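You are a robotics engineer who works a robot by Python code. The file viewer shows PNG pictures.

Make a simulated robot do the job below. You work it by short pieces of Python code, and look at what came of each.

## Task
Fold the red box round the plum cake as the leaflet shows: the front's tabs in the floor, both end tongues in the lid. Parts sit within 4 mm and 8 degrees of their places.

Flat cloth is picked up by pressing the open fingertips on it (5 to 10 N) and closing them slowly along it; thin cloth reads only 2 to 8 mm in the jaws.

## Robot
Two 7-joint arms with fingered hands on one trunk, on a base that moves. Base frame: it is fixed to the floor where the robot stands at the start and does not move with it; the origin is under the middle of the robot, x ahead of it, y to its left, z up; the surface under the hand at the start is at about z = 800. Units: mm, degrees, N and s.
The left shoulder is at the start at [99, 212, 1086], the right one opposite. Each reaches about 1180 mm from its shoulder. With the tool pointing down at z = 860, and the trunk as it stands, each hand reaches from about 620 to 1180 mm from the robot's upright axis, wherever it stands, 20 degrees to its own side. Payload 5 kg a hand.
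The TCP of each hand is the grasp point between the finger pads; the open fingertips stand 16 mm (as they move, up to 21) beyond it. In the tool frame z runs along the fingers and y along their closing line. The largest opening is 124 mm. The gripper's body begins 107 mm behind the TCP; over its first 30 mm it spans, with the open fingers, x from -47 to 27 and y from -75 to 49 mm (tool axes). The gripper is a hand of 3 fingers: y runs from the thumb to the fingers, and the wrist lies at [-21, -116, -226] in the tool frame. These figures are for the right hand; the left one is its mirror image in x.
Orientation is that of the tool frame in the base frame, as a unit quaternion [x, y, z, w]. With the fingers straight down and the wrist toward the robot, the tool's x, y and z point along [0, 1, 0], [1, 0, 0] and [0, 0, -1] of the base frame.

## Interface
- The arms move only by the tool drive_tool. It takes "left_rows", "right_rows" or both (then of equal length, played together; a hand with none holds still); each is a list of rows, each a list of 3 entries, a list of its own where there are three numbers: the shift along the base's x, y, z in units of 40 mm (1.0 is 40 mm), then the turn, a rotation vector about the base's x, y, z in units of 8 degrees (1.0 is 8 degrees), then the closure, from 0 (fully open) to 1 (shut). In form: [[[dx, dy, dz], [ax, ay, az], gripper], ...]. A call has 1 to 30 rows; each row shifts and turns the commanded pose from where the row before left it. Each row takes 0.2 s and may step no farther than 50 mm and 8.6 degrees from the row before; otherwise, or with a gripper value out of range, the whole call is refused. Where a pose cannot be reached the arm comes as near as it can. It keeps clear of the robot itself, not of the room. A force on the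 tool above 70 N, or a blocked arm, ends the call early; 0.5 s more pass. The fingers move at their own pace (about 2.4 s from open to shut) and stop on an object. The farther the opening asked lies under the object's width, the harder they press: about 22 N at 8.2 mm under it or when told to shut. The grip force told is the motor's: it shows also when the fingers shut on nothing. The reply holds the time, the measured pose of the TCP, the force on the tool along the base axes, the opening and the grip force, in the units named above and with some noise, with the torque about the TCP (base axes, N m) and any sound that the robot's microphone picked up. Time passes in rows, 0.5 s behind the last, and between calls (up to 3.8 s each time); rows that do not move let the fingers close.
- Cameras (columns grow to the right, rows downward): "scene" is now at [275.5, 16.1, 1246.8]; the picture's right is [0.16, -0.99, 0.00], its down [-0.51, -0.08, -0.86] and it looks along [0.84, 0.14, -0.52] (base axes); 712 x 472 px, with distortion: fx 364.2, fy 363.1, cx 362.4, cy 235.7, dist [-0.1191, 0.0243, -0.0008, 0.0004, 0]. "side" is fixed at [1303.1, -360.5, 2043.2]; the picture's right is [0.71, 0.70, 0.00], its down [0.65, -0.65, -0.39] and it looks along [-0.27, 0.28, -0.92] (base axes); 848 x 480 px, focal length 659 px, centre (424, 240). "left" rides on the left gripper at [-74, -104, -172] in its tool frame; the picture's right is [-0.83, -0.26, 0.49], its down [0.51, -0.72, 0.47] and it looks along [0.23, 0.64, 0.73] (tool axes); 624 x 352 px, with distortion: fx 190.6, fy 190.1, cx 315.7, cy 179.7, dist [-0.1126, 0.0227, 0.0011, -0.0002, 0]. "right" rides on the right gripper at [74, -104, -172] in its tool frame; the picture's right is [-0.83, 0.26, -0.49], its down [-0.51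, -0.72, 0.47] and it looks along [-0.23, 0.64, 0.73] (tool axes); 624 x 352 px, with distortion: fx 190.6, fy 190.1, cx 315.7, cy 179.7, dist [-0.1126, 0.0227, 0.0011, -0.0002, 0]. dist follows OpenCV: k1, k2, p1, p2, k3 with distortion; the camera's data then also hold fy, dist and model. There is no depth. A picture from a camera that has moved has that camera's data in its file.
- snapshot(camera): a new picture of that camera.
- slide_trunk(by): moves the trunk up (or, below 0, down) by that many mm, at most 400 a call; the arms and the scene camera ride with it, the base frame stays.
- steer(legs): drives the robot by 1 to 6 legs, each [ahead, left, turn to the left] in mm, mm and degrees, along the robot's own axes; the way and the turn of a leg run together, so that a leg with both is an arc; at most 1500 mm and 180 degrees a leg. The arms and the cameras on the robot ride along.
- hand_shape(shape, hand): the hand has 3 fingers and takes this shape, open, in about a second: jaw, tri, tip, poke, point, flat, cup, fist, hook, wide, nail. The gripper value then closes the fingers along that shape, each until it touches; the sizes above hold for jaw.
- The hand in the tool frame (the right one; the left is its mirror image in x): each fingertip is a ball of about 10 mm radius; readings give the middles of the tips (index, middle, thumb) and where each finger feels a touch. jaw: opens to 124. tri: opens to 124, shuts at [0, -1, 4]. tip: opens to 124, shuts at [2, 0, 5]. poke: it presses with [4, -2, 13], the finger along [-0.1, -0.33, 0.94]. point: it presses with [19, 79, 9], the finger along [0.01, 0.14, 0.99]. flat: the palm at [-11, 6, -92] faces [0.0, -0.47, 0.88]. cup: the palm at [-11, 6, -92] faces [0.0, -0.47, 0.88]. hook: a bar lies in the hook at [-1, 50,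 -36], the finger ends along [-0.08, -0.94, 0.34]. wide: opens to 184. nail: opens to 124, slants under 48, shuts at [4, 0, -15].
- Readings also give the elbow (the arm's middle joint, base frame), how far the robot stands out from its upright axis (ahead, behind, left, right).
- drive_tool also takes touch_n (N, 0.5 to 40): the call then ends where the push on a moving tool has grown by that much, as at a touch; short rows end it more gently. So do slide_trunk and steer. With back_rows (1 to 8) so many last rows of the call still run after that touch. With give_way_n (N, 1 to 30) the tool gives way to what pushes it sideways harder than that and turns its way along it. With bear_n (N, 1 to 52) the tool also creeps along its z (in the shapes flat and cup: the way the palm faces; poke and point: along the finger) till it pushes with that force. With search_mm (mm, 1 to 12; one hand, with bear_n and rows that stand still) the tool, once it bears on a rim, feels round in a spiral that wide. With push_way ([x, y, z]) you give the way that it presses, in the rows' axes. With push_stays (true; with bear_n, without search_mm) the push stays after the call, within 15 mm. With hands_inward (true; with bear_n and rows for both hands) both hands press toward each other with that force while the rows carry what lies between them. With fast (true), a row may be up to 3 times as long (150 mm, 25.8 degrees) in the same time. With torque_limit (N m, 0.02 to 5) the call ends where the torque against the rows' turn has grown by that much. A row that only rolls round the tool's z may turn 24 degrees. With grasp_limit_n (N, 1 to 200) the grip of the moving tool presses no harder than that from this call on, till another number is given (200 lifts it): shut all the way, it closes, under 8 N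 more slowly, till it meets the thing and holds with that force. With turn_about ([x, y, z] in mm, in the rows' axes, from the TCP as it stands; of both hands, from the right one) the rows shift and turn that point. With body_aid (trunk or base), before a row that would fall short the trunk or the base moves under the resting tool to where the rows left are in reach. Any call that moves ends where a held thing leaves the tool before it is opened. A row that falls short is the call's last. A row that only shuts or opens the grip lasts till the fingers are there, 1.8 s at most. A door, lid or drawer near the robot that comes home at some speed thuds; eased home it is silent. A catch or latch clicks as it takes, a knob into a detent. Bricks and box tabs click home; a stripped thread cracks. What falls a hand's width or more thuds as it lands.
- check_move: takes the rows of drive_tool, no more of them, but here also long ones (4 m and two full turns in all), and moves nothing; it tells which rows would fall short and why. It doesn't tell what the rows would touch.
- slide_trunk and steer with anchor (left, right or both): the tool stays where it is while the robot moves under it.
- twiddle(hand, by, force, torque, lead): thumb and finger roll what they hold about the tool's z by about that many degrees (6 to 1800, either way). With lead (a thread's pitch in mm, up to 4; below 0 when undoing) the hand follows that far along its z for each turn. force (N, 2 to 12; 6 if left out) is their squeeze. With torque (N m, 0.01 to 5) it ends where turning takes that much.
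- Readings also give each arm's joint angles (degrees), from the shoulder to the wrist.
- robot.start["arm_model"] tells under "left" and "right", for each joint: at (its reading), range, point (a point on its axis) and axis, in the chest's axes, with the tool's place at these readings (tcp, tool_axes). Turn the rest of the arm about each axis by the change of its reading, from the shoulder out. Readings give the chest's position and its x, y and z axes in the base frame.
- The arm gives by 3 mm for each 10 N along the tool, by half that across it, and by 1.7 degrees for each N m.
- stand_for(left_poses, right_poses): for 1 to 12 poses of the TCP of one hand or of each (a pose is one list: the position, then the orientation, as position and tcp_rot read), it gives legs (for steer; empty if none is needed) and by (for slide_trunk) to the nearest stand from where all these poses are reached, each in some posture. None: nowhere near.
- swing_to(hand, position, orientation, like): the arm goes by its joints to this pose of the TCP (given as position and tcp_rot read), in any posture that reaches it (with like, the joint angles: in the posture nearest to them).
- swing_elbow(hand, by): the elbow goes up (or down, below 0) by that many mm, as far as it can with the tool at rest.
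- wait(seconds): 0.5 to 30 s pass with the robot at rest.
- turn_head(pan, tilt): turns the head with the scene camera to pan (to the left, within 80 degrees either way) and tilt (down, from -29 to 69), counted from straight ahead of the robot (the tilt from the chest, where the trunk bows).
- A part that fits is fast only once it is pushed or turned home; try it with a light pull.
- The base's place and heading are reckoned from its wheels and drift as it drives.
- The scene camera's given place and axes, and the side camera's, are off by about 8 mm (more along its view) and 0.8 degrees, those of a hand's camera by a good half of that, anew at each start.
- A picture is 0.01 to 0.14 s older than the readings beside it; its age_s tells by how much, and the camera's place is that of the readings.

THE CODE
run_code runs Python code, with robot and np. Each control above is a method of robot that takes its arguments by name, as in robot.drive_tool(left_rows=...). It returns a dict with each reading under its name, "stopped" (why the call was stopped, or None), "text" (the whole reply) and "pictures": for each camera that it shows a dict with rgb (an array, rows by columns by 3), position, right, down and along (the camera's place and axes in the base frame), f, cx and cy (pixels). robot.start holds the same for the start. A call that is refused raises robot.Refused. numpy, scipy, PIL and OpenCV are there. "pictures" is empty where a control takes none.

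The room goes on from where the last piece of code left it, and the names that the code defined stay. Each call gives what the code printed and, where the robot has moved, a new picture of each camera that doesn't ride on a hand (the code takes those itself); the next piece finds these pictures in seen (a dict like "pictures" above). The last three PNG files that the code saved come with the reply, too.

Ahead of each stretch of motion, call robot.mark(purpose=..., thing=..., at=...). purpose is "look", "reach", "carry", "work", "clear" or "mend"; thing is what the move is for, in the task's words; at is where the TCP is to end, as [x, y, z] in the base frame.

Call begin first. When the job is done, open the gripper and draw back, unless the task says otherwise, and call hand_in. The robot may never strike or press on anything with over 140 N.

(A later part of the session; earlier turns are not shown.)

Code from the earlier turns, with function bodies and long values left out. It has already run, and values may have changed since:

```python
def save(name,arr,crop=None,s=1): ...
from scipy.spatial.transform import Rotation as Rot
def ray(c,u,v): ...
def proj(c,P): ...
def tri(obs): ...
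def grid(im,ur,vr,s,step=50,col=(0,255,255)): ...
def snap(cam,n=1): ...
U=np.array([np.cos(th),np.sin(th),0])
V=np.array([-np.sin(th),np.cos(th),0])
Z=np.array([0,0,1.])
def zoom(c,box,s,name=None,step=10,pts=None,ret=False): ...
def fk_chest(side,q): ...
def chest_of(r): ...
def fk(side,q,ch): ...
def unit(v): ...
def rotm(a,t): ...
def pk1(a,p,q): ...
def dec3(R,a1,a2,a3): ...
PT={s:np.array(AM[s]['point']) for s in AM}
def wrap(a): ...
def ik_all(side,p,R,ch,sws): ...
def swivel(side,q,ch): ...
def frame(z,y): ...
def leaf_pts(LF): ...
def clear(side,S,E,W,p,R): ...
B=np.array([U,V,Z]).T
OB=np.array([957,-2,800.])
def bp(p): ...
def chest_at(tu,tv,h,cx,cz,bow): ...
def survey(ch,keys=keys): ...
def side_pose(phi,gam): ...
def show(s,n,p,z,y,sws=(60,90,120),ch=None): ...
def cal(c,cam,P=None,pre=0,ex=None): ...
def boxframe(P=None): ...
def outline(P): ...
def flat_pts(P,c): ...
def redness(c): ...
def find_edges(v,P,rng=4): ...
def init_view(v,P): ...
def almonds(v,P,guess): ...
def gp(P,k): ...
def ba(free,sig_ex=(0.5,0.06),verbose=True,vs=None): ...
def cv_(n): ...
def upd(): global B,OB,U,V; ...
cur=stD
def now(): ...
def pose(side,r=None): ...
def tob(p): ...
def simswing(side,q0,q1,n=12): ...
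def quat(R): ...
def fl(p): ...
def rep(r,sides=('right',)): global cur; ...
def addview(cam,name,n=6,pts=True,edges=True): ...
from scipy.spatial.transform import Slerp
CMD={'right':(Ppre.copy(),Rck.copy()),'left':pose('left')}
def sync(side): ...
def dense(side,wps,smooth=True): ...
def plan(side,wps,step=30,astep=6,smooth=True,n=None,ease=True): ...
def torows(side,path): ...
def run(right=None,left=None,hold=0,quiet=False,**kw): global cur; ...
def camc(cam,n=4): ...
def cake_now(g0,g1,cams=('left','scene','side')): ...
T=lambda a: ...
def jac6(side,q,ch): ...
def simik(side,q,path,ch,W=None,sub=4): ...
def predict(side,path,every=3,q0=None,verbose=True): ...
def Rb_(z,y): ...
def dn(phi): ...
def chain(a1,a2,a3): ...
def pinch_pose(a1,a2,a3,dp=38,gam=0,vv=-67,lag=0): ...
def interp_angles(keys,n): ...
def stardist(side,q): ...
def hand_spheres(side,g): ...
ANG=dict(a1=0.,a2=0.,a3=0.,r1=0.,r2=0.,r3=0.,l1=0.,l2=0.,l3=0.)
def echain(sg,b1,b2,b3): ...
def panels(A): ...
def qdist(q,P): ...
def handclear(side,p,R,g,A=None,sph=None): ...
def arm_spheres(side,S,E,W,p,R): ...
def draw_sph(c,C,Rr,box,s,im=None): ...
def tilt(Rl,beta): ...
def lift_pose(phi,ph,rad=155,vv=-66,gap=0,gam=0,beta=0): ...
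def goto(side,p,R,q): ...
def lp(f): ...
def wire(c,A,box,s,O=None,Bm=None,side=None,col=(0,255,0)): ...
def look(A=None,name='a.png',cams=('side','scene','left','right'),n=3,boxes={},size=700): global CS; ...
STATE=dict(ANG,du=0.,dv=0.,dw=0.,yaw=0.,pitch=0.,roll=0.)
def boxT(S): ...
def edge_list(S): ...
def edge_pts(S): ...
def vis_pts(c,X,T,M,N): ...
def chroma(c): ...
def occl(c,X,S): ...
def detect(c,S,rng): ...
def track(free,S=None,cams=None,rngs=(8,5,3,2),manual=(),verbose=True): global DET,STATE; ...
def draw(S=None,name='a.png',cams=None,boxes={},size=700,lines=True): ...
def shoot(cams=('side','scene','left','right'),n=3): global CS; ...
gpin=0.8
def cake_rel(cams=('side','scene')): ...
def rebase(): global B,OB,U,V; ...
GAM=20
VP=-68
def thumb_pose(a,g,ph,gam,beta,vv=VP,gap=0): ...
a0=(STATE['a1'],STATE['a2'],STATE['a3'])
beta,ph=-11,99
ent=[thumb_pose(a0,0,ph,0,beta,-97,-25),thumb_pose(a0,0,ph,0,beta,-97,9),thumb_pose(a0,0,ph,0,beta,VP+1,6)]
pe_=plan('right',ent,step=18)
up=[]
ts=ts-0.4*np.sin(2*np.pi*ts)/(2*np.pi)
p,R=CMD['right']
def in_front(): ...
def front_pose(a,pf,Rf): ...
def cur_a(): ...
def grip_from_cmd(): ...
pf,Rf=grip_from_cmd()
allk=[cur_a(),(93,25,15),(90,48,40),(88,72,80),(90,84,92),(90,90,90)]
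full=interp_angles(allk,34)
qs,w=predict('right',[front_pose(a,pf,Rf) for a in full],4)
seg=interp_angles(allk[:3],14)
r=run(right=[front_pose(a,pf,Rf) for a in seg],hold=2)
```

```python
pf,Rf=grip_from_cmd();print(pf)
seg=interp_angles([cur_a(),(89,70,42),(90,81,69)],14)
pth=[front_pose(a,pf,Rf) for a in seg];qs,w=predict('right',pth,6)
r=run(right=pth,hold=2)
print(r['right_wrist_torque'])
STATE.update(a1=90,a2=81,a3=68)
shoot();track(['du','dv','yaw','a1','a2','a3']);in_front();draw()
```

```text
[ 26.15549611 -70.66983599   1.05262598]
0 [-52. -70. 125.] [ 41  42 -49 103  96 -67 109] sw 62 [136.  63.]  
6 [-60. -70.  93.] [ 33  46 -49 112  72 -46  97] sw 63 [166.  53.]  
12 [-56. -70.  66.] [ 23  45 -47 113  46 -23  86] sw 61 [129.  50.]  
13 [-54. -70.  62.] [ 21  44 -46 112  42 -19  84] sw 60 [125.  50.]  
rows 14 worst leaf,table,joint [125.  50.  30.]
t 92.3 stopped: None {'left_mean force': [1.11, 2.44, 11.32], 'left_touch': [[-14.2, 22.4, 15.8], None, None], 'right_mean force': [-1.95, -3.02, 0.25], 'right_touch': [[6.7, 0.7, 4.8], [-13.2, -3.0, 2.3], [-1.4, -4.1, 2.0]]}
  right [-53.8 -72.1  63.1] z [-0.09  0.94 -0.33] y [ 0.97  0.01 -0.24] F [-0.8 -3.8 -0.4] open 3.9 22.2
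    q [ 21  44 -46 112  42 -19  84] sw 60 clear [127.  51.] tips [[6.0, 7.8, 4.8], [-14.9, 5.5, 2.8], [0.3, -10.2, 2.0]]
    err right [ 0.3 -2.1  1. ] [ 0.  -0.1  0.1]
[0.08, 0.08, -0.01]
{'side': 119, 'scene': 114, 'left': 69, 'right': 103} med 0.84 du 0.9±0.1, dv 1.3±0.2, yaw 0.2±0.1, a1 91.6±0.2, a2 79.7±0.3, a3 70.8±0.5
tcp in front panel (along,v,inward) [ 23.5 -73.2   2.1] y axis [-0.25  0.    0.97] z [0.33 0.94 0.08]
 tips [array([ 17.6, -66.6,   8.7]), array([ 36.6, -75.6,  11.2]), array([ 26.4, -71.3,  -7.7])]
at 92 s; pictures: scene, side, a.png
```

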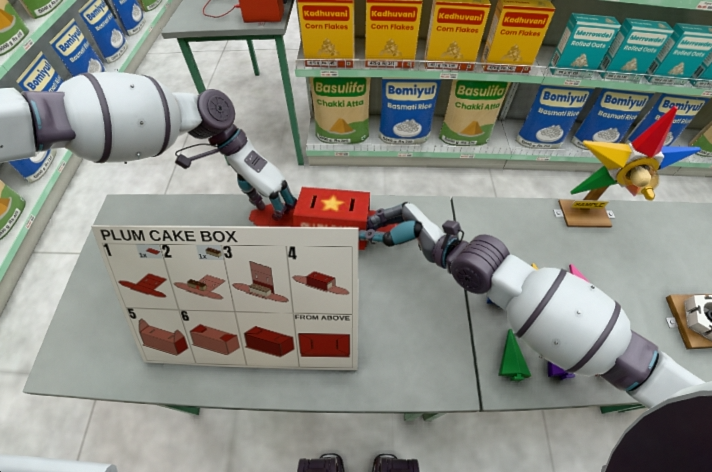

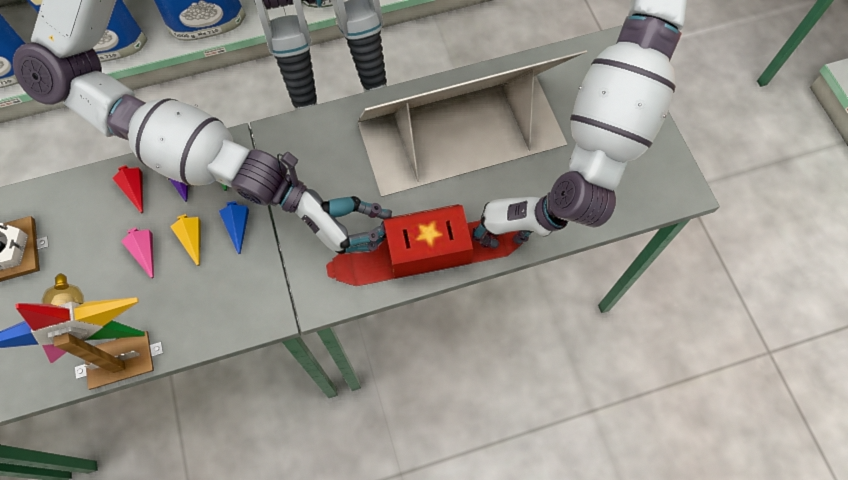

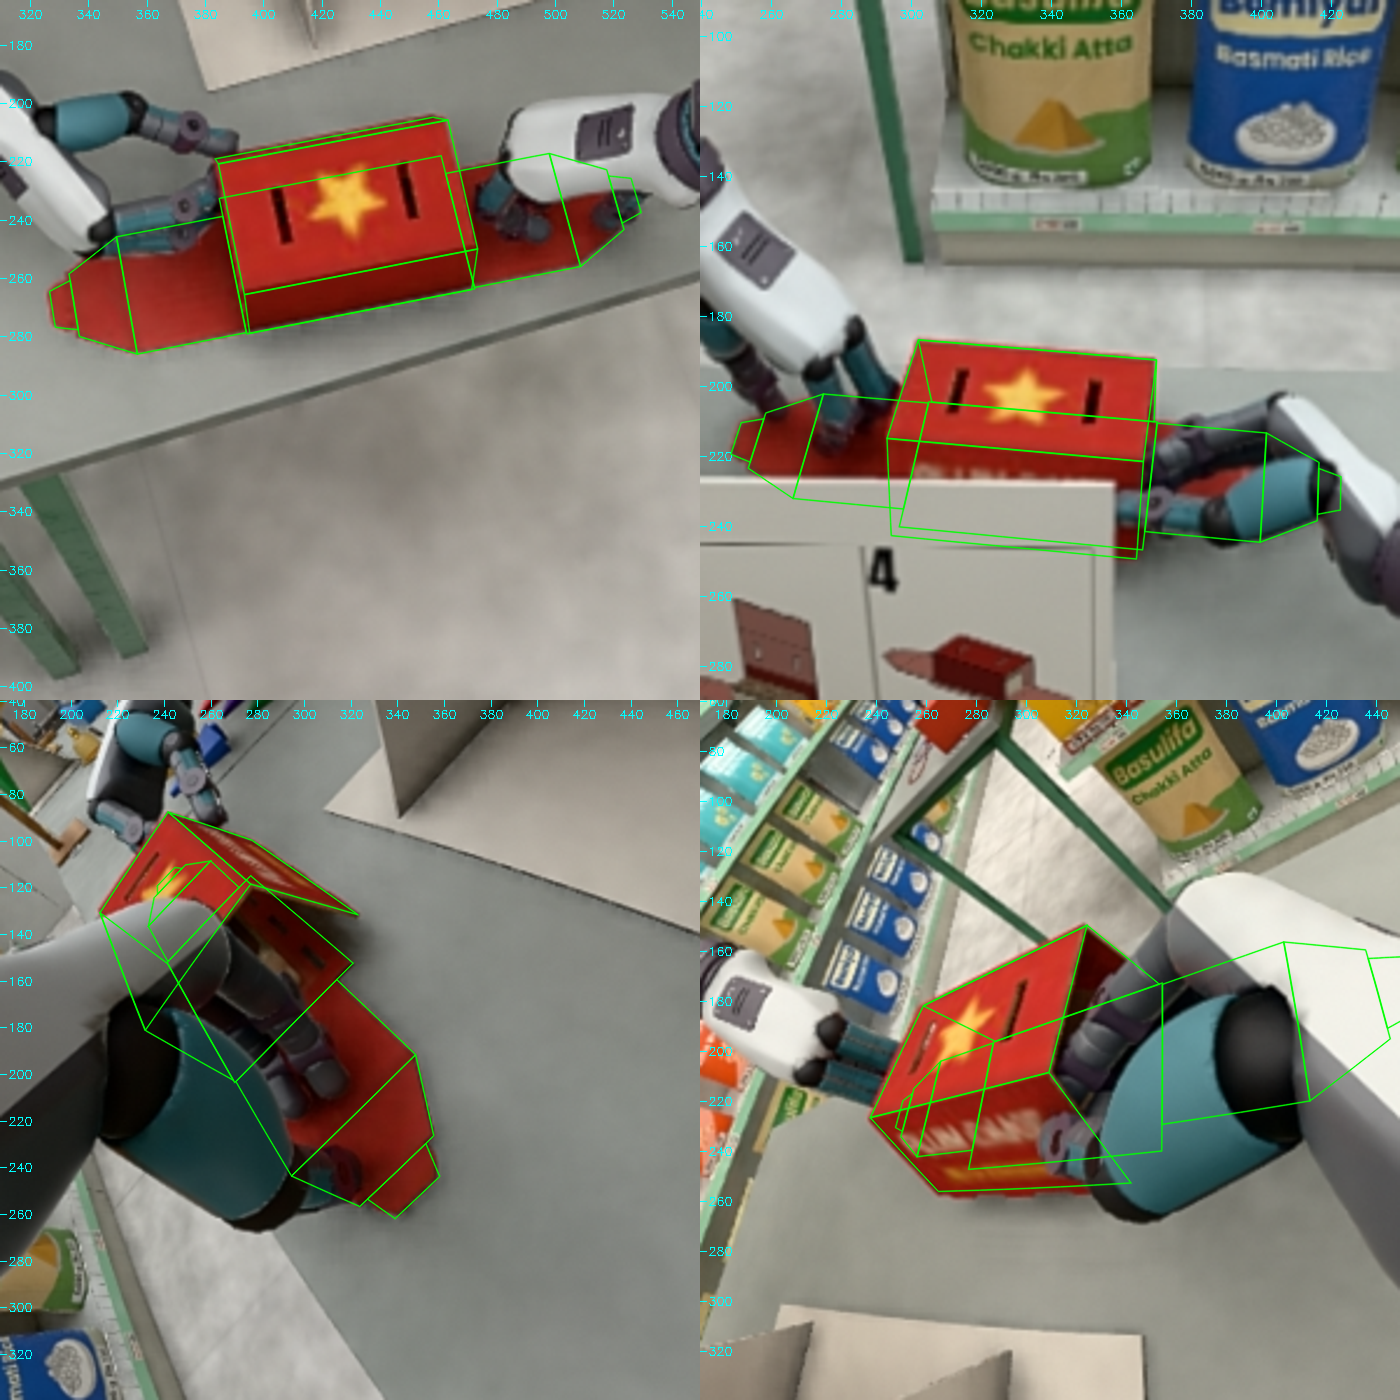

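```python
# per-camera check of the state
S_keep=dict(STATE)
for cams in (['side','scene'],['side','scene','left'],['side','scene','right']):
    track(['du','dv','yaw','a1','a2','a3'],S_keep,cams,rngs=(3,2))
STATE=S_keep;rebase()
TM=np.array([15.5,71.5,5.]);TT=np.array([-2,-73,14.])
def push_pose(um,wm=21,ut=-33,vt=126,lean=13,wt=2.5):
    t=np.array([ut,vt,wt]);L=np.linalg.norm(TM-TT);dv=-np.sqrt(L*L-(um-ut)**2-(wm-wt)**2);m=np.array([um,vt+dv,wm])
    zz=np.array([np.sin(np.radians(lean)),0,-np.cos(np.radians(lean))])
    Rl=Rot.align_vectors([m-t,zz],[TM-TT,[0,0,1]],weights=[np.inf,1])[0].as_matrix()
    return bp(t-Rl@TT),B@Rl,0.
for lean in (10,15,20):
    for um,A in((-82,dict(ANG,a1=90,a2=83,a3=81)),(-56,dict(ANG,a1=90,a2=85,a3=93)),(-56,dict(ANG,a1=90,a2=90,a3=90))):
        P_,R_,g=push_pose(um,lean=lean);c,r_=hand_spheres('left',0);Pb=(P_+c@R_.T-OB)@B;Q=panels(A)
        d=np.minimum(qdist(Q['front'],Pb),qdist(Q['lid'],Pb))-r_
        s=[o for o in ik_all('left',P_,R_,chest_of(cur),[110]) if o[1][5]<0]
        print(lean,um,tob(P_).round(),'middle',d[7:14].round(),'rest',d[14:].min().round(),s[0][1].round(),np.round(clear('left',chest_of(cur)[0]+chest_of(cur)[1]@PT['left'][1],s[0][3],s[0][4],P_,R_)),Pb[13].round())
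```

```text
{'side': 106, 'scene': 111} med 0.45 du 0.6±0.2, dv 0.2±0.2, yaw 0.3±0.1, a1 91.7±0.2, a2 71.7±1.0, a3 70.8±25.0
{'side': 118, 'scene': 113, 'left': 70} med 0.67 du 0.9±0.1, dv 1.0±0.2, yaw 0.2±0.1, a1 92.1±0.2, a2 79.4±0.3, a3 72.1±0.5
{'side': 119, 'scene': 112, 'right': 100} med 0.75 du 0.6±0.2, dv 0.6±0.2, yaw 0.3±0.1, a1 91.3±0.2, a2 79.2±0.3, a3 70.0±0.6
10 -82 [-65.  61.  20.] middle [29. 25. 25. 21. 16. 12.  8.] rest 15.0 [  92.   46. -117.   99.  127.  -42. -101.] [44. 81.] [-82. -10.  21.]
10 -56 [-53.  56.  20.] middle [21.  7.  4.  3.  1.  0. -2.] rest 13.0 [  92.   47. -118.  100.  124.  -34.  -91.] [37. 81.] [-56. -17.  21.]
10 -56 [-53.  56.  20.] middle [28. 12.  4.  4.  2.  2. -0.] rest 16.0 [  92.   47. -118.  100.  124.  -34.  -91.] [37. 81.] [-56. -17.  21.]
15 -82 [-66.  61.  19.] middle [35. 31. 29. 24. 17. 13.  8.] rest 19.0 [  91.   49. -118.  101.  125.  -37. -104.] [31. 79.] [-82. -10.  21.]
15 -56 [-53.  56.  19.] middle [24. 12.  9.  6.  3.  1. -2.] rest 15.0 [  91.   49. -118.  103.  120.  -28.  -91.] [24. 79.] [-56. -17.  21.]
15 -56 [-53.  56.  19.] middle [30. 16.  9.  7.  4.  2. -0.] rest 18.0 [  91.   49. -118.  103.  120.  -28.  -91.] [24. 79.] [-56. -17.  21.]
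20 -82 [-66.  61.  18.] middle [40. 36. 33. 26. 19. 14.  8.] rest 23.0 [  91.   50. -118.  104.  124.  -32. -106.] [18. 76.] [-82. -10.  21.]
20 -56 [-54.  56.  18.] middle [28. 17. 13.  9.  5.  2. -2.] rest 18.0 [  91.   51. -118.  106.  115.  -23.  -91.] [12. 76.] [-56. -17.  21.]
20 -56 [-54.  56.  18.] middle [33. 20. 13. 10.  6.  3. -0.] rest 21.0 [  91.   51. -118.  106.  115.  -23.  -91.] [12. 76.] [-56. -17.  21.]
at 92 s; pictures: none, as the robot has not moved
```

```python
pf,Rf=grip_from_cmd();print(pf);pf[1]-=1.2
seg=interp_angles([cur_a(),(90.5,83,80)],5)
pth=[front_pose(a,pf,Rf) for a in seg];predict('right',pth,6)
r=run(right=pth)
STATE.update(a1=90.5,a2=83,a3=80)
sync('left');p,R=CMD['left'];P1,R1,_=push_pose(-88,lean=10,ut=-35)
midR=Slerp([0,1],Rot.from_matrix([R,R1]))
lw=[(p+35*Z+4*V,R,0.68),(p+80*Z-25*U-15*V,midR(.3).as_matrix(),0.4),(P1+85*Z+15*V-5*U,midR(.9).as_matrix(),0.05),(P1+40*Z,R1,0),(P1+6*Z,R1,0)]
pl=plan('left',lw,step=20);qs,w=predict('left',pl,3)
print([handclear('left',*x,dict(STATE,l1=-40)) for x in pl[::2]])
```

```text
[ 24.45794346 -71.06479669   2.29416952]
0 [-54. -72.  61.] [ 20  44 -45 112  41 -18  83] sw 60 [125.  51.]  
4 [-50. -72.  57.] [ 18  42 -44 110  35 -11  79] sw 58 [121.  46.]  
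rows 5 worst leaf,table,joint [121.  46.  32.]
t 93.8 stopped: None {'left_touch': [[-13.5, 21.9, 16.8], None, None], 'right_touch': [[7.4, 0.2, 4.1], [-14.8, -1.1, 4.3], [-2.2, -4.7, 1.9]]}
  right [-50.1 -73.2  58. ] z [-0.01  0.94 -0.33] y [ 1.   -0.   -0.04] F [-1.  -2.   0.4] open 3.5 21.3
    q [ 18  42 -44 110  35 -11  79] sw 58 clear [121.  47.] tips [[8.5, 6.3, 4.4], [-15.6, 6.2, 4.6], [-0.5, -12.2, 1.9]]
    err right [-0.3 -0.9  0.7] [ 0.2  0.1 -0.2]
0 [ 10. 158.  32.] [  92   45 -114   84  126  -55  -94] sw 110 [91. 91.]  
3 [  6. 157.  73.] [  95   47 -113   88  126  -57  -93] sw 109 [109. 131.]  
6 [-28. 130. 102.] [  97   51 -113   97  125  -55  -93] sw 107 [109. 162.]  
9 [-74.  80. 105.] [  96   52 -113  105  123  -49  -93] sw 106 [ 68. 166.]  
12 [-69.  62.  63.] [  92   49 -112  102  123  -47  -97] sw 106 [ 61. 124.]  
15 [-69.  62.  26.] [  89   48 -113   99  123  -45 -100] sw 107 [40. 87.]  
rows 16 worst leaf,table,joint [40. 87. 33.]
[{'lid': 7, 'table': 17, 'cake': 24, 'back': 27}, {'lid': 12, 'front': 26, 'back': 33, 'cake': 39}, {'lid': 19, 'front': 26, 'cake': 43, 'back': 45}, {'lid': 7, 'front': 8, 'cake': 38, 'back': 71}, {'lid': 27, 'front': 27, 'cake': 60, 'table': 90}, {'lid': 38, 'front': 38, 'cake': 68, 'table': 84}, {'front': 25, 'lid': 33, 'table': 46, 'cake': 51}, {'front': 18, 'table': 21, 'lid': 24, 'floor': 37}]
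at 94 s; pictures: scene, side
```

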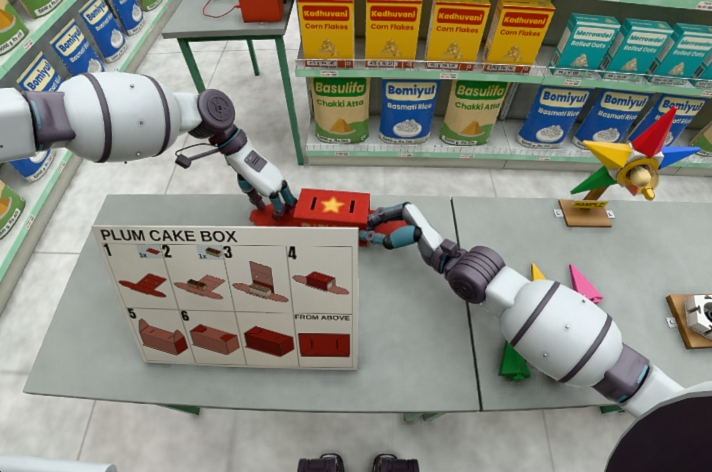

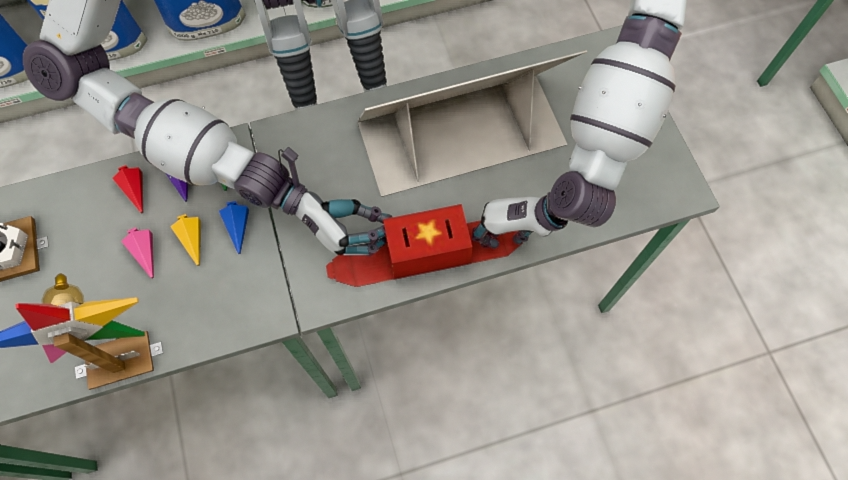

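```python
shoot(n=5);track(['du','dv','yaw','a1','a2','a3']);in_front()
print([x.round(1) for x in chain(*cur_a())])
draw(boxes={'left':(230,70,350,190),'right':(230,170,350,290),'side':(360,180,490,310),'scene':(280,160,400,280)})
draw(name='b.png',boxes={'left':(230,70,350,190),'right':(230,170,350,290)},cams=['left','right'],lines=False)
```

```text
{'side': 151, 'scene': 109, 'left': 82, 'right': 128} med 0.70 du 0.3±0.1, dv -1.2±0.2, yaw 0.3±0.0, a1 95.1±0.1, a2 76.9±0.2, a3 86.3±0.3
tcp in front panel (along,v,inward) [ 25.  -71.7   4.8] y axis [-0.16 -0.01  0.99] z [0.33 0.94 0.06]
 tips [array([ 17.5, -64.7,  10. ]), array([ 40. , -72.5,  13.5]), array([ 28.1, -69.9,  -7. ])]
[array([38.7,  0. , 70.9]), array([-50.4,   0. ,  83.4]), array([-64.4,   0. ,  15.8])]
at 94 s; pictures: a.png, b.png
```

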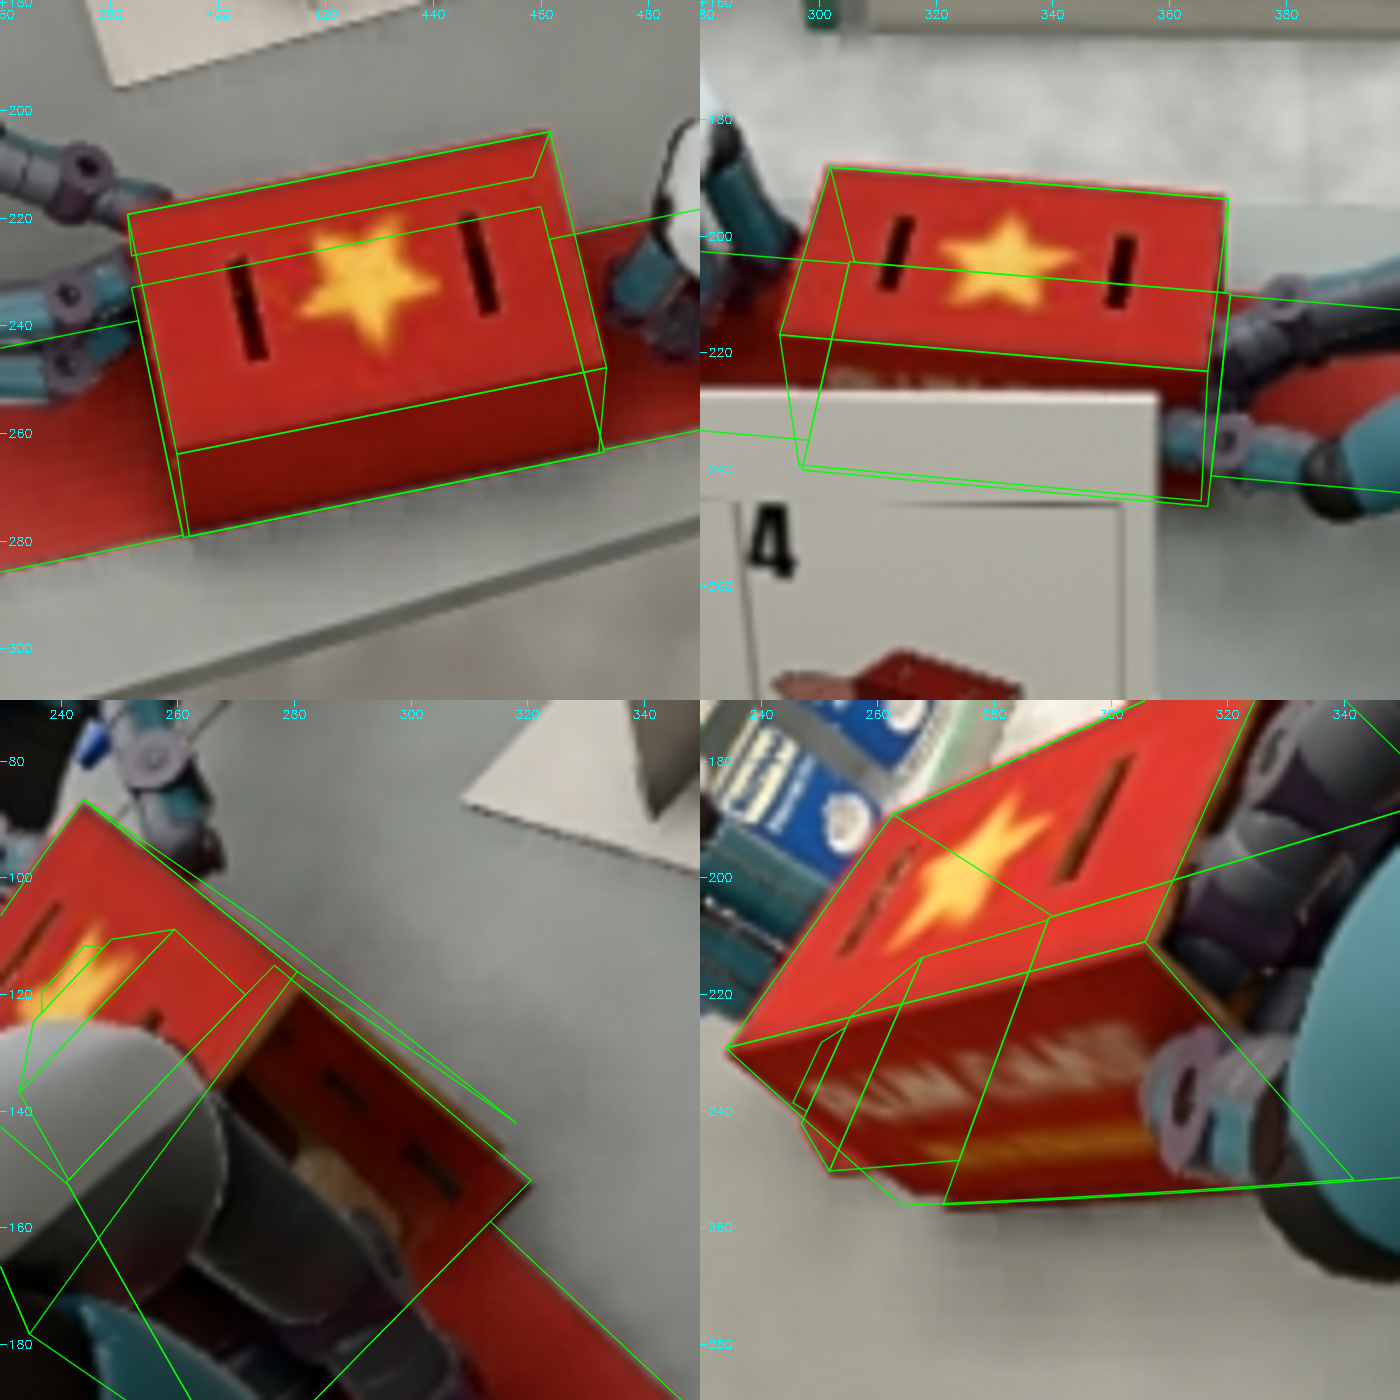

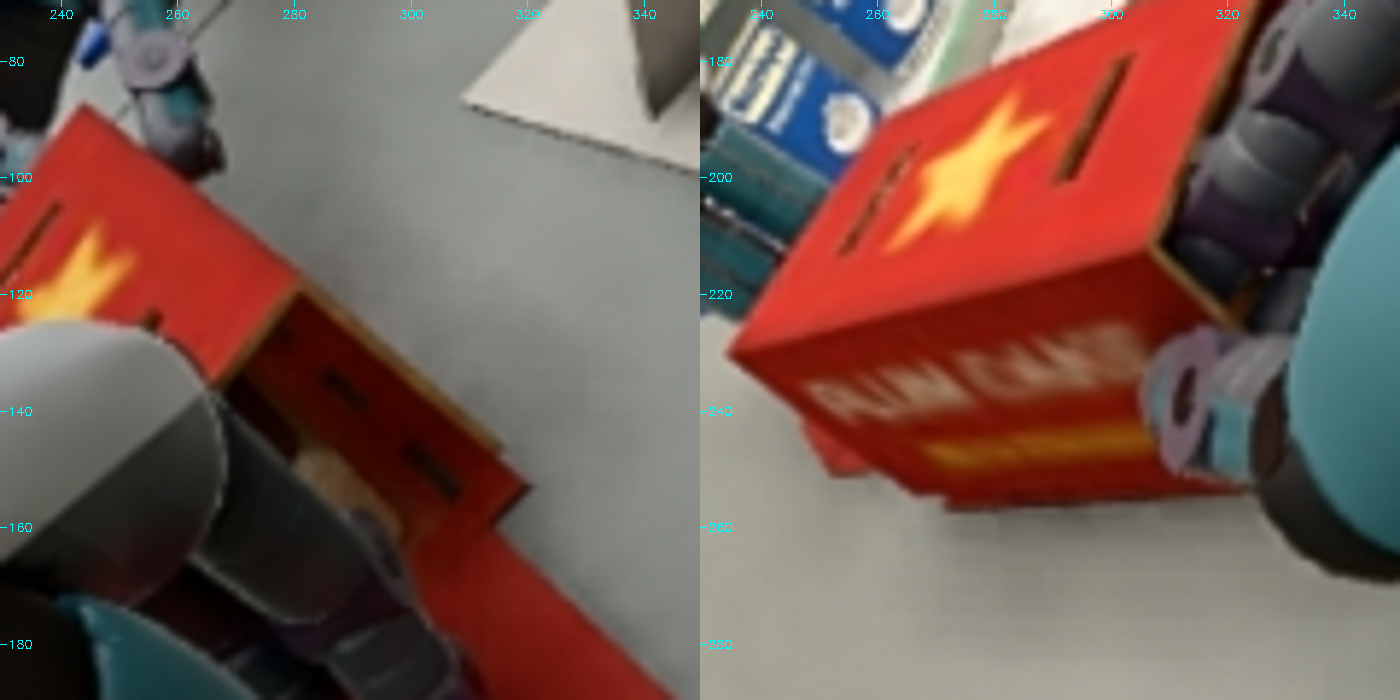

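```python
def corner(i,v,off=(0,0)):
    def f(S):
        a=(S['a1'],S['a2'],S['a3']);p=chain(*a)[i].copy();p[1]=v
        if i==2: d,n=dn(sum(a));return p-n*off[0]
        d1,n1=dn(sum(a[:i+1]));d2,n2=dn(sum(a[:i+2]));return p-off[0]*(n1+n2)/max(1,np.linalg.norm(n1+n2))*1.2
    return f
for nm,obs in (('front bottom left',[('left',315.5,146),('right',266.5,253.7)]),('lid front left',[('left',280.6,118),('right',233.6,229.8)]),('lid front right',[('left',243.6,86.8),('right',306.5,211.3)]),('lip left',[('left',320.3,152.5),('right',271,256.7)])):
    P_,e=tri([(CS[k],u,v) for k,u,v in obs]);print(nm,tob(P_).round(1),e)
man=[('left',corner(2,77.8,(0,0)),np.array([315.5,146])),('right',corner(2,77.8,(1.2,0)),np.array([266.5,253.7]))]
STATE.update(a3=92)
track(['du','dv','yaw','a1','a2','a3'],manual=man*4,rngs=(2,1.5));in_front();print([x.round(1) for x in chain(*cur_a())])
draw(boxes={'left':(230,70,350,190),'right':(230,170,350,290),'side':(360,180,490,310),'scene':(280,160,400,280)})
```

```text
front bottom left [-58.9  75.7  13.1] [array([ 0.3, -0.2]), array([ 0.1, -0.2])]
lid front left [-50.   78.8  82.5] [array([ 0.8, -0.4]), array([ 0.2, -0.6])]
lid front right [-49.5 -79.7  82.8] [array([ 0.2, -0. ]), array([ 0. , -0.3])]
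lip left [-58.3  78.8   0.5] [array([ 0.6, -0.4]), array([ 0.2, -0.5])]
{'side': 148, 'scene': 107, 'left': 82, 'right': 125} med 0.65 du 0.3±0.1, dv -1.1±0.2, yaw 0.4±0.1, a1 95.2±0.1, a2 77.4±0.2, a3 91.1±0.2
tcp in front panel (along,v,inward) [ 24.5 -71.8   2.5] y axis [-0.07 -0.01  1.  ] z [0.33 0.94 0.03]
 tips [array([ 17.5, -64.8,   8.4]), array([ 40.2, -72.7,   9.8]), array([ 26.4, -70.1,  -9.6])]
[array([38.7,  0. , 70.9]), array([-50.6,   0. ,  82.6]), array([-58.2,   0. ,  14. ])]
at 94 s; pictures: a.png
```

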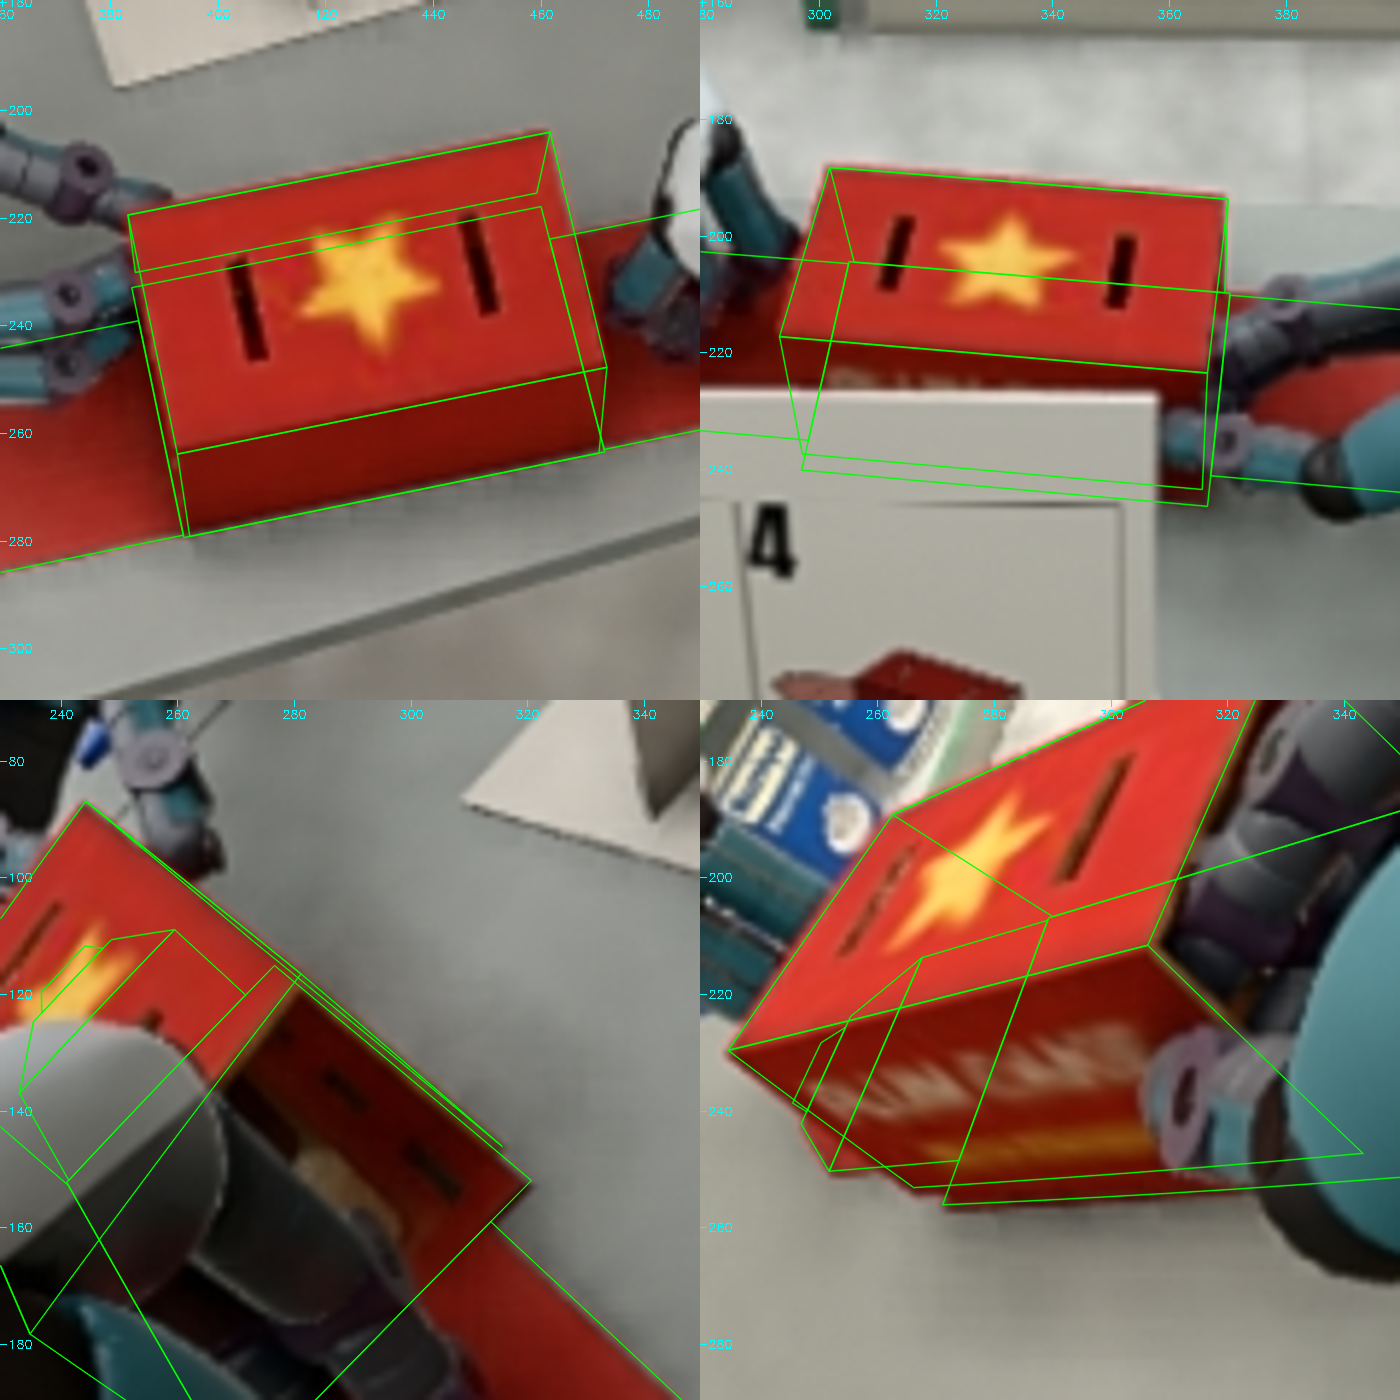

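```python
rebase();pf,Rf=grip_from_cmd();print(pf)
seg=interp_angles([cur_a(),(92,82,93),(90,86.2,93.8)],6)
pth=[front_pose(a,pf,Rf) for a in seg];predict('right',pth,6)
r=run(right=pth,hold=2)
print(r['right_wrist_torque'])
STATE.update(a1=90,a2=86.2,a3=93.8)
shoot(n=5);track(['du','dv','yaw','a1','a2','a3'],rngs=(2,1.5));in_front();print([x.round(1) for x in chain(*cur_a())])
bx={'left':(230,70,350,190),'right':(230,170,350,290),'side':(360,180,490,310),'scene':(280,160,400,280)}
draw(boxes=bx)
def bright(k,box,s,gam=0.6):
    c=dict(CS[k]);c['rgb']=(255*(c['rgb']/255.)**gam).astype(np.uint8);return zoom(c,box,s,None,10,ret=True)
save('b.png',np.hstack([bright('left',(260,105,330,175),10),bright('right',(250,205,330,285),8.75)]))
```

```text
[ 25.11043151 -70.8803042    2.880046  ]
0 [-49. -71.  57.] [ 18  42 -44 109  35 -10  78] sw 58 [121.  43.]  
5 [-42. -71.  52.] [ 18  41 -45 107  33  -5  76] sw 58 [122.  27.]  
rows 6 worst leaf,table,joint [121.  27.  35.]
t 95.6 stopped: None {'left_mean force': [0.47, 1.15, 11.02], 'left_touch': [[-13.7, 23.2, 15.8], None, None], 'right_mean force': [-1.61, -1.76, -0.03], 'right_touch': [[11.0, -2.9, 3.9], [-15.4, -1.7, 4.1], [-0.1, -5.1, 2.3]]}
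  right [-42.  -71.8  51.3] z [ 0.03  0.94 -0.33] y [ 1.   -0.01  0.07] F [-0.9 -1.8 -0.1] open 1.6 22.0
    q [ 18  41 -44 107  33  -6  76] sw 58 clear [122.  28.] tips [[10.6, 4.4, 3.7], [-14.9, 5.9, 4.0], [0.4, -12.3, 1.5]]
    err right [-0.  -0.9 -0.8] [ 0.   0.2 -0.3]
[0.1, 0.11, -0.06]
{'side': 101, 'scene': 110, 'left': 94, 'right': 109} med 0.96 du 0.4±0.2, dv 0.5±0.2, yaw -0.1±0.1, a1 92.6±0.2, a2 81.8±0.3, a3 90.9±24.1
tcp in front panel (along,v,inward) [ 28.  -72.4   7.9] y axis [-0.15 -0.01  0.99] z [0.33 0.94 0.06]
 tips [array([ 18.7, -65.4,  11. ]), array([ 42.4, -73.7,  16. ]), array([ 30. , -70.8,  -4.3])]
[array([41.8,  0. , 71.1]), array([-47.8,   0. ,  79.8]), array([-53.3,   0. ,  11.1])]
at 96 s; pictures: scene, side, a.png, b.png
```

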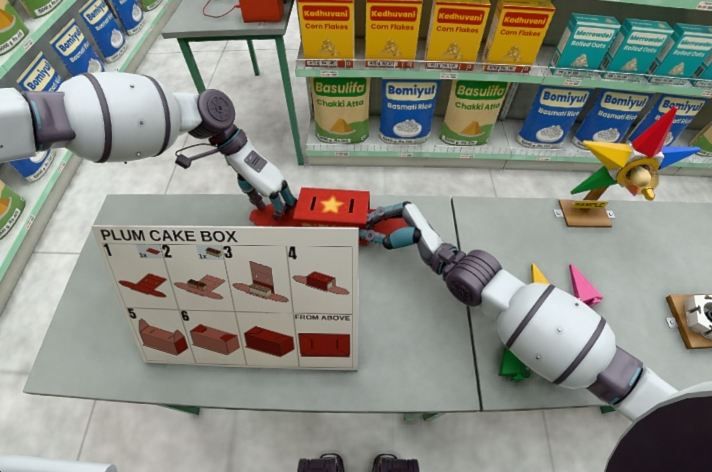

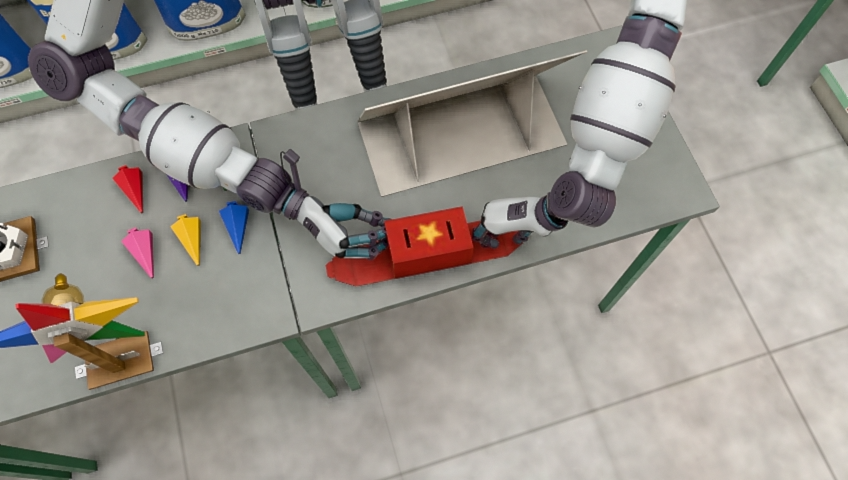

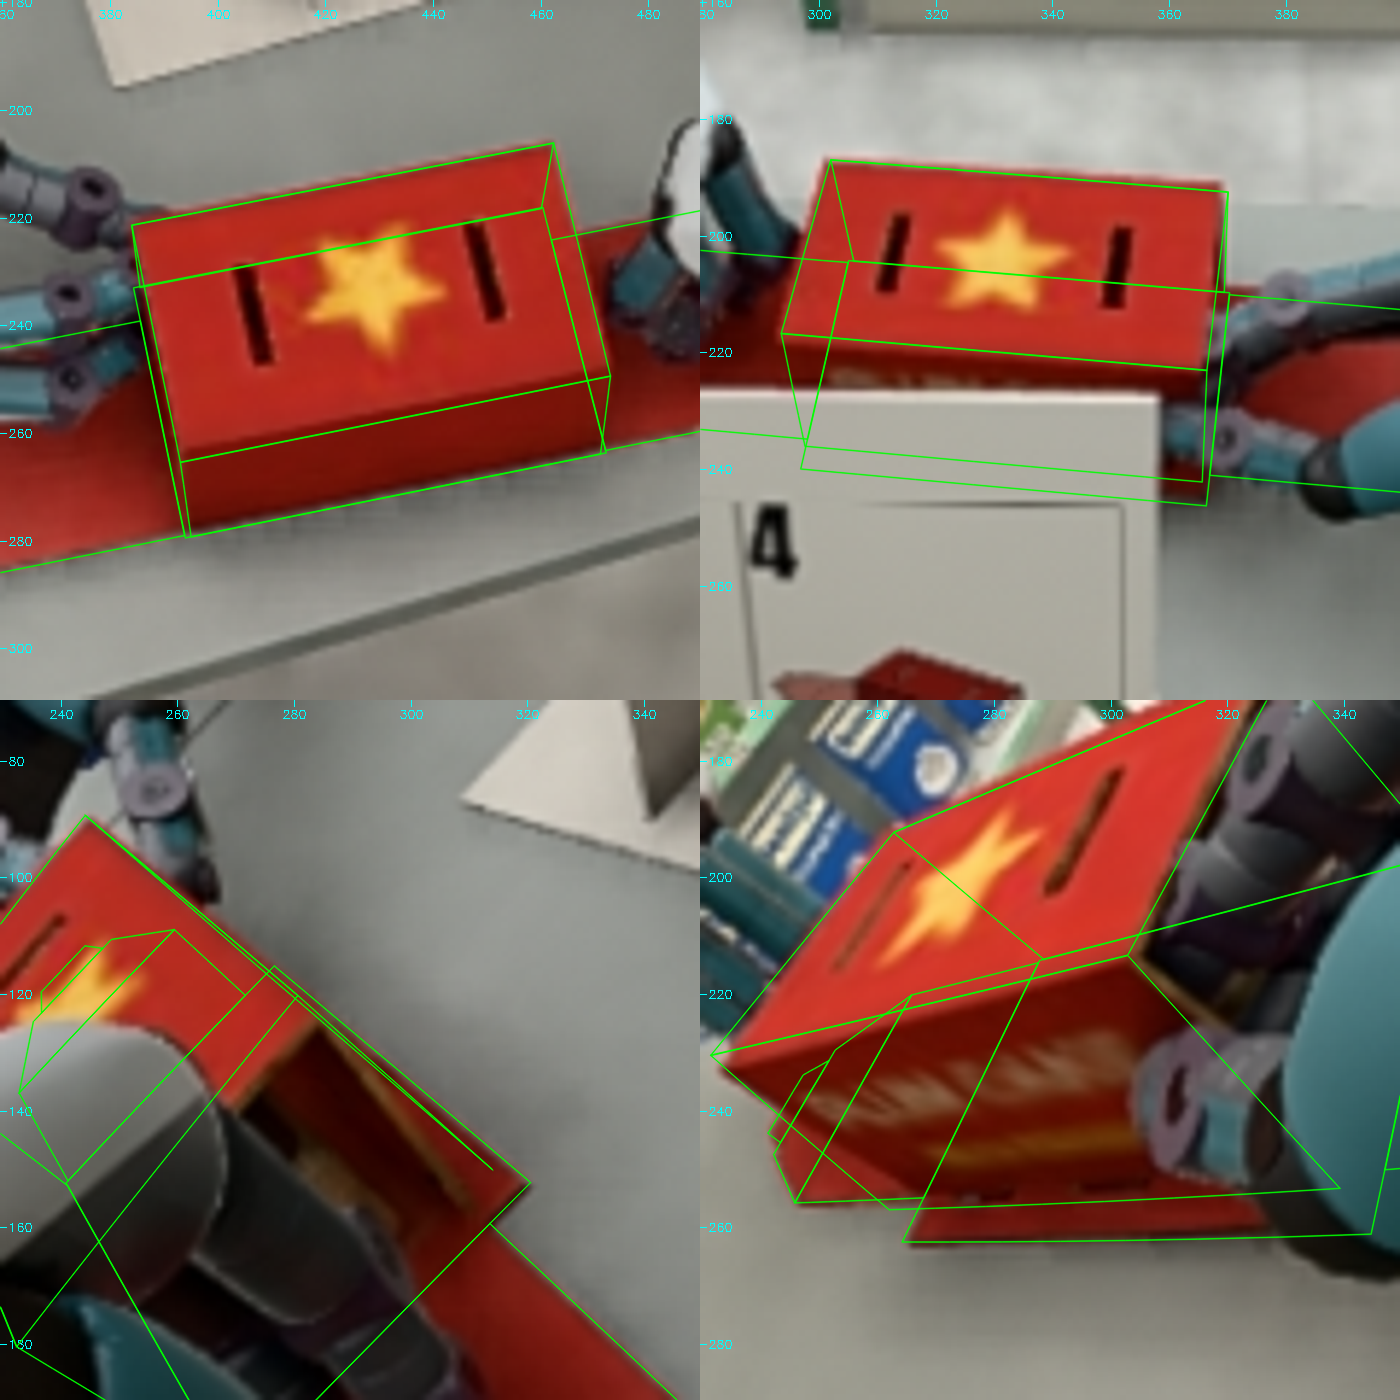

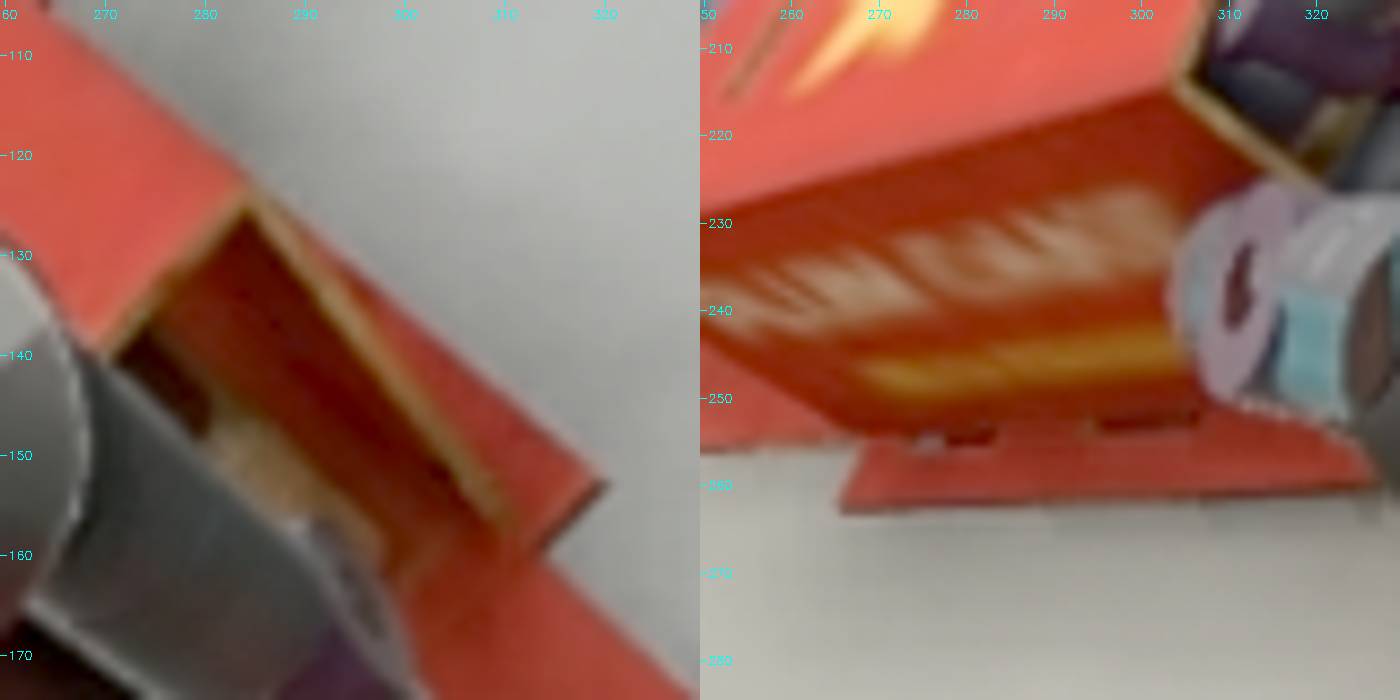

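```python
for nm,obs in (('front bottom left',[('left',309.5,156.3),('right',266,254)]),('lid front left',[('left',284,122.5),('right',231.7,231.7)]),('lid front right',[('left',243.8,89.6),('right',303.7,214)]),('lip left',[('left',320.3,152.5),('right',265,262.7)])):
    P_,e=tri([(CS[k],u,v) for k,u,v in obs]);print(nm,tob(P_).round(1),e)
man=[('left',corner(2,77.8,(0,0)),np.array([309.5,156.3])),('right',corner(2,77.8,(1.2,0)),np.array([266,254.])),('left',corner(1,77.8,(.5,0)),np.array([284,122.7])),('right',corner(1,77.8,(1,0)),np.array([231.7,231.7])),('right',corner(1,-77.8,(1,0)),np.array([303.7,214]))]
STATE.update(a1=90,a2=86,a3=95)
track(['du','dv','yaw','pitch','roll','a1','a2','a3','r1'],manual=man*3,rngs=(3,2,1.5));in_front();print([x.round(1) for x in chain(*cur_a())])
draw(boxes={'left':(230,70,350,190),'right':(220,160,350,290),'side':(320,170,490,340),'scene':(280,140,430,290)})
```

```text
front bottom left [-43.8  77.5   6.9] [array([ 0.9, -0.5]), array([ 0.3, -0.8])]
lid front left [-47.7  81.9  76.8] [array([-0.3,  0.1]), array([-0.1,  0.2])]
lid front right [-47.3 -77.8  79. ] [array([ 0.4, -0. ]), array([ 0. , -0.6])]
lip left [-57.3  79.7  -0.2] [array([ 0.1, -0. ]), array([ 0. , -0.1])]
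{'side': 140, 'scene': 108, 'left': 124, 'right': 137} med 0.62 du 1.2±0.1, dv -0.2±0.1, yaw 0.2±0.1, pitch 1.8±0.1, roll -1.0±0.1, a1 92.4±0.2, a2 83.9±0.2, a3 97.3±0.4, r1 1.1±0.8
tcp in front panel (along,v,inward) [ 27.8 -72.3   4.2] y axis [ 0.03 -0.01  1.  ] z [0.32 0.95 0.  ]
 tips [array([ 19. , -65.5,   8.9]), array([ 43.3, -73.4,   9.7]), array([ 27.5, -70.6,  -8.1])]
[array([42.1,  0. , 71.1]), array([-47.7,   0. ,  77. ]), array([-43.4,   0. ,   8.1])]
at 96 s; pictures: a.png
```

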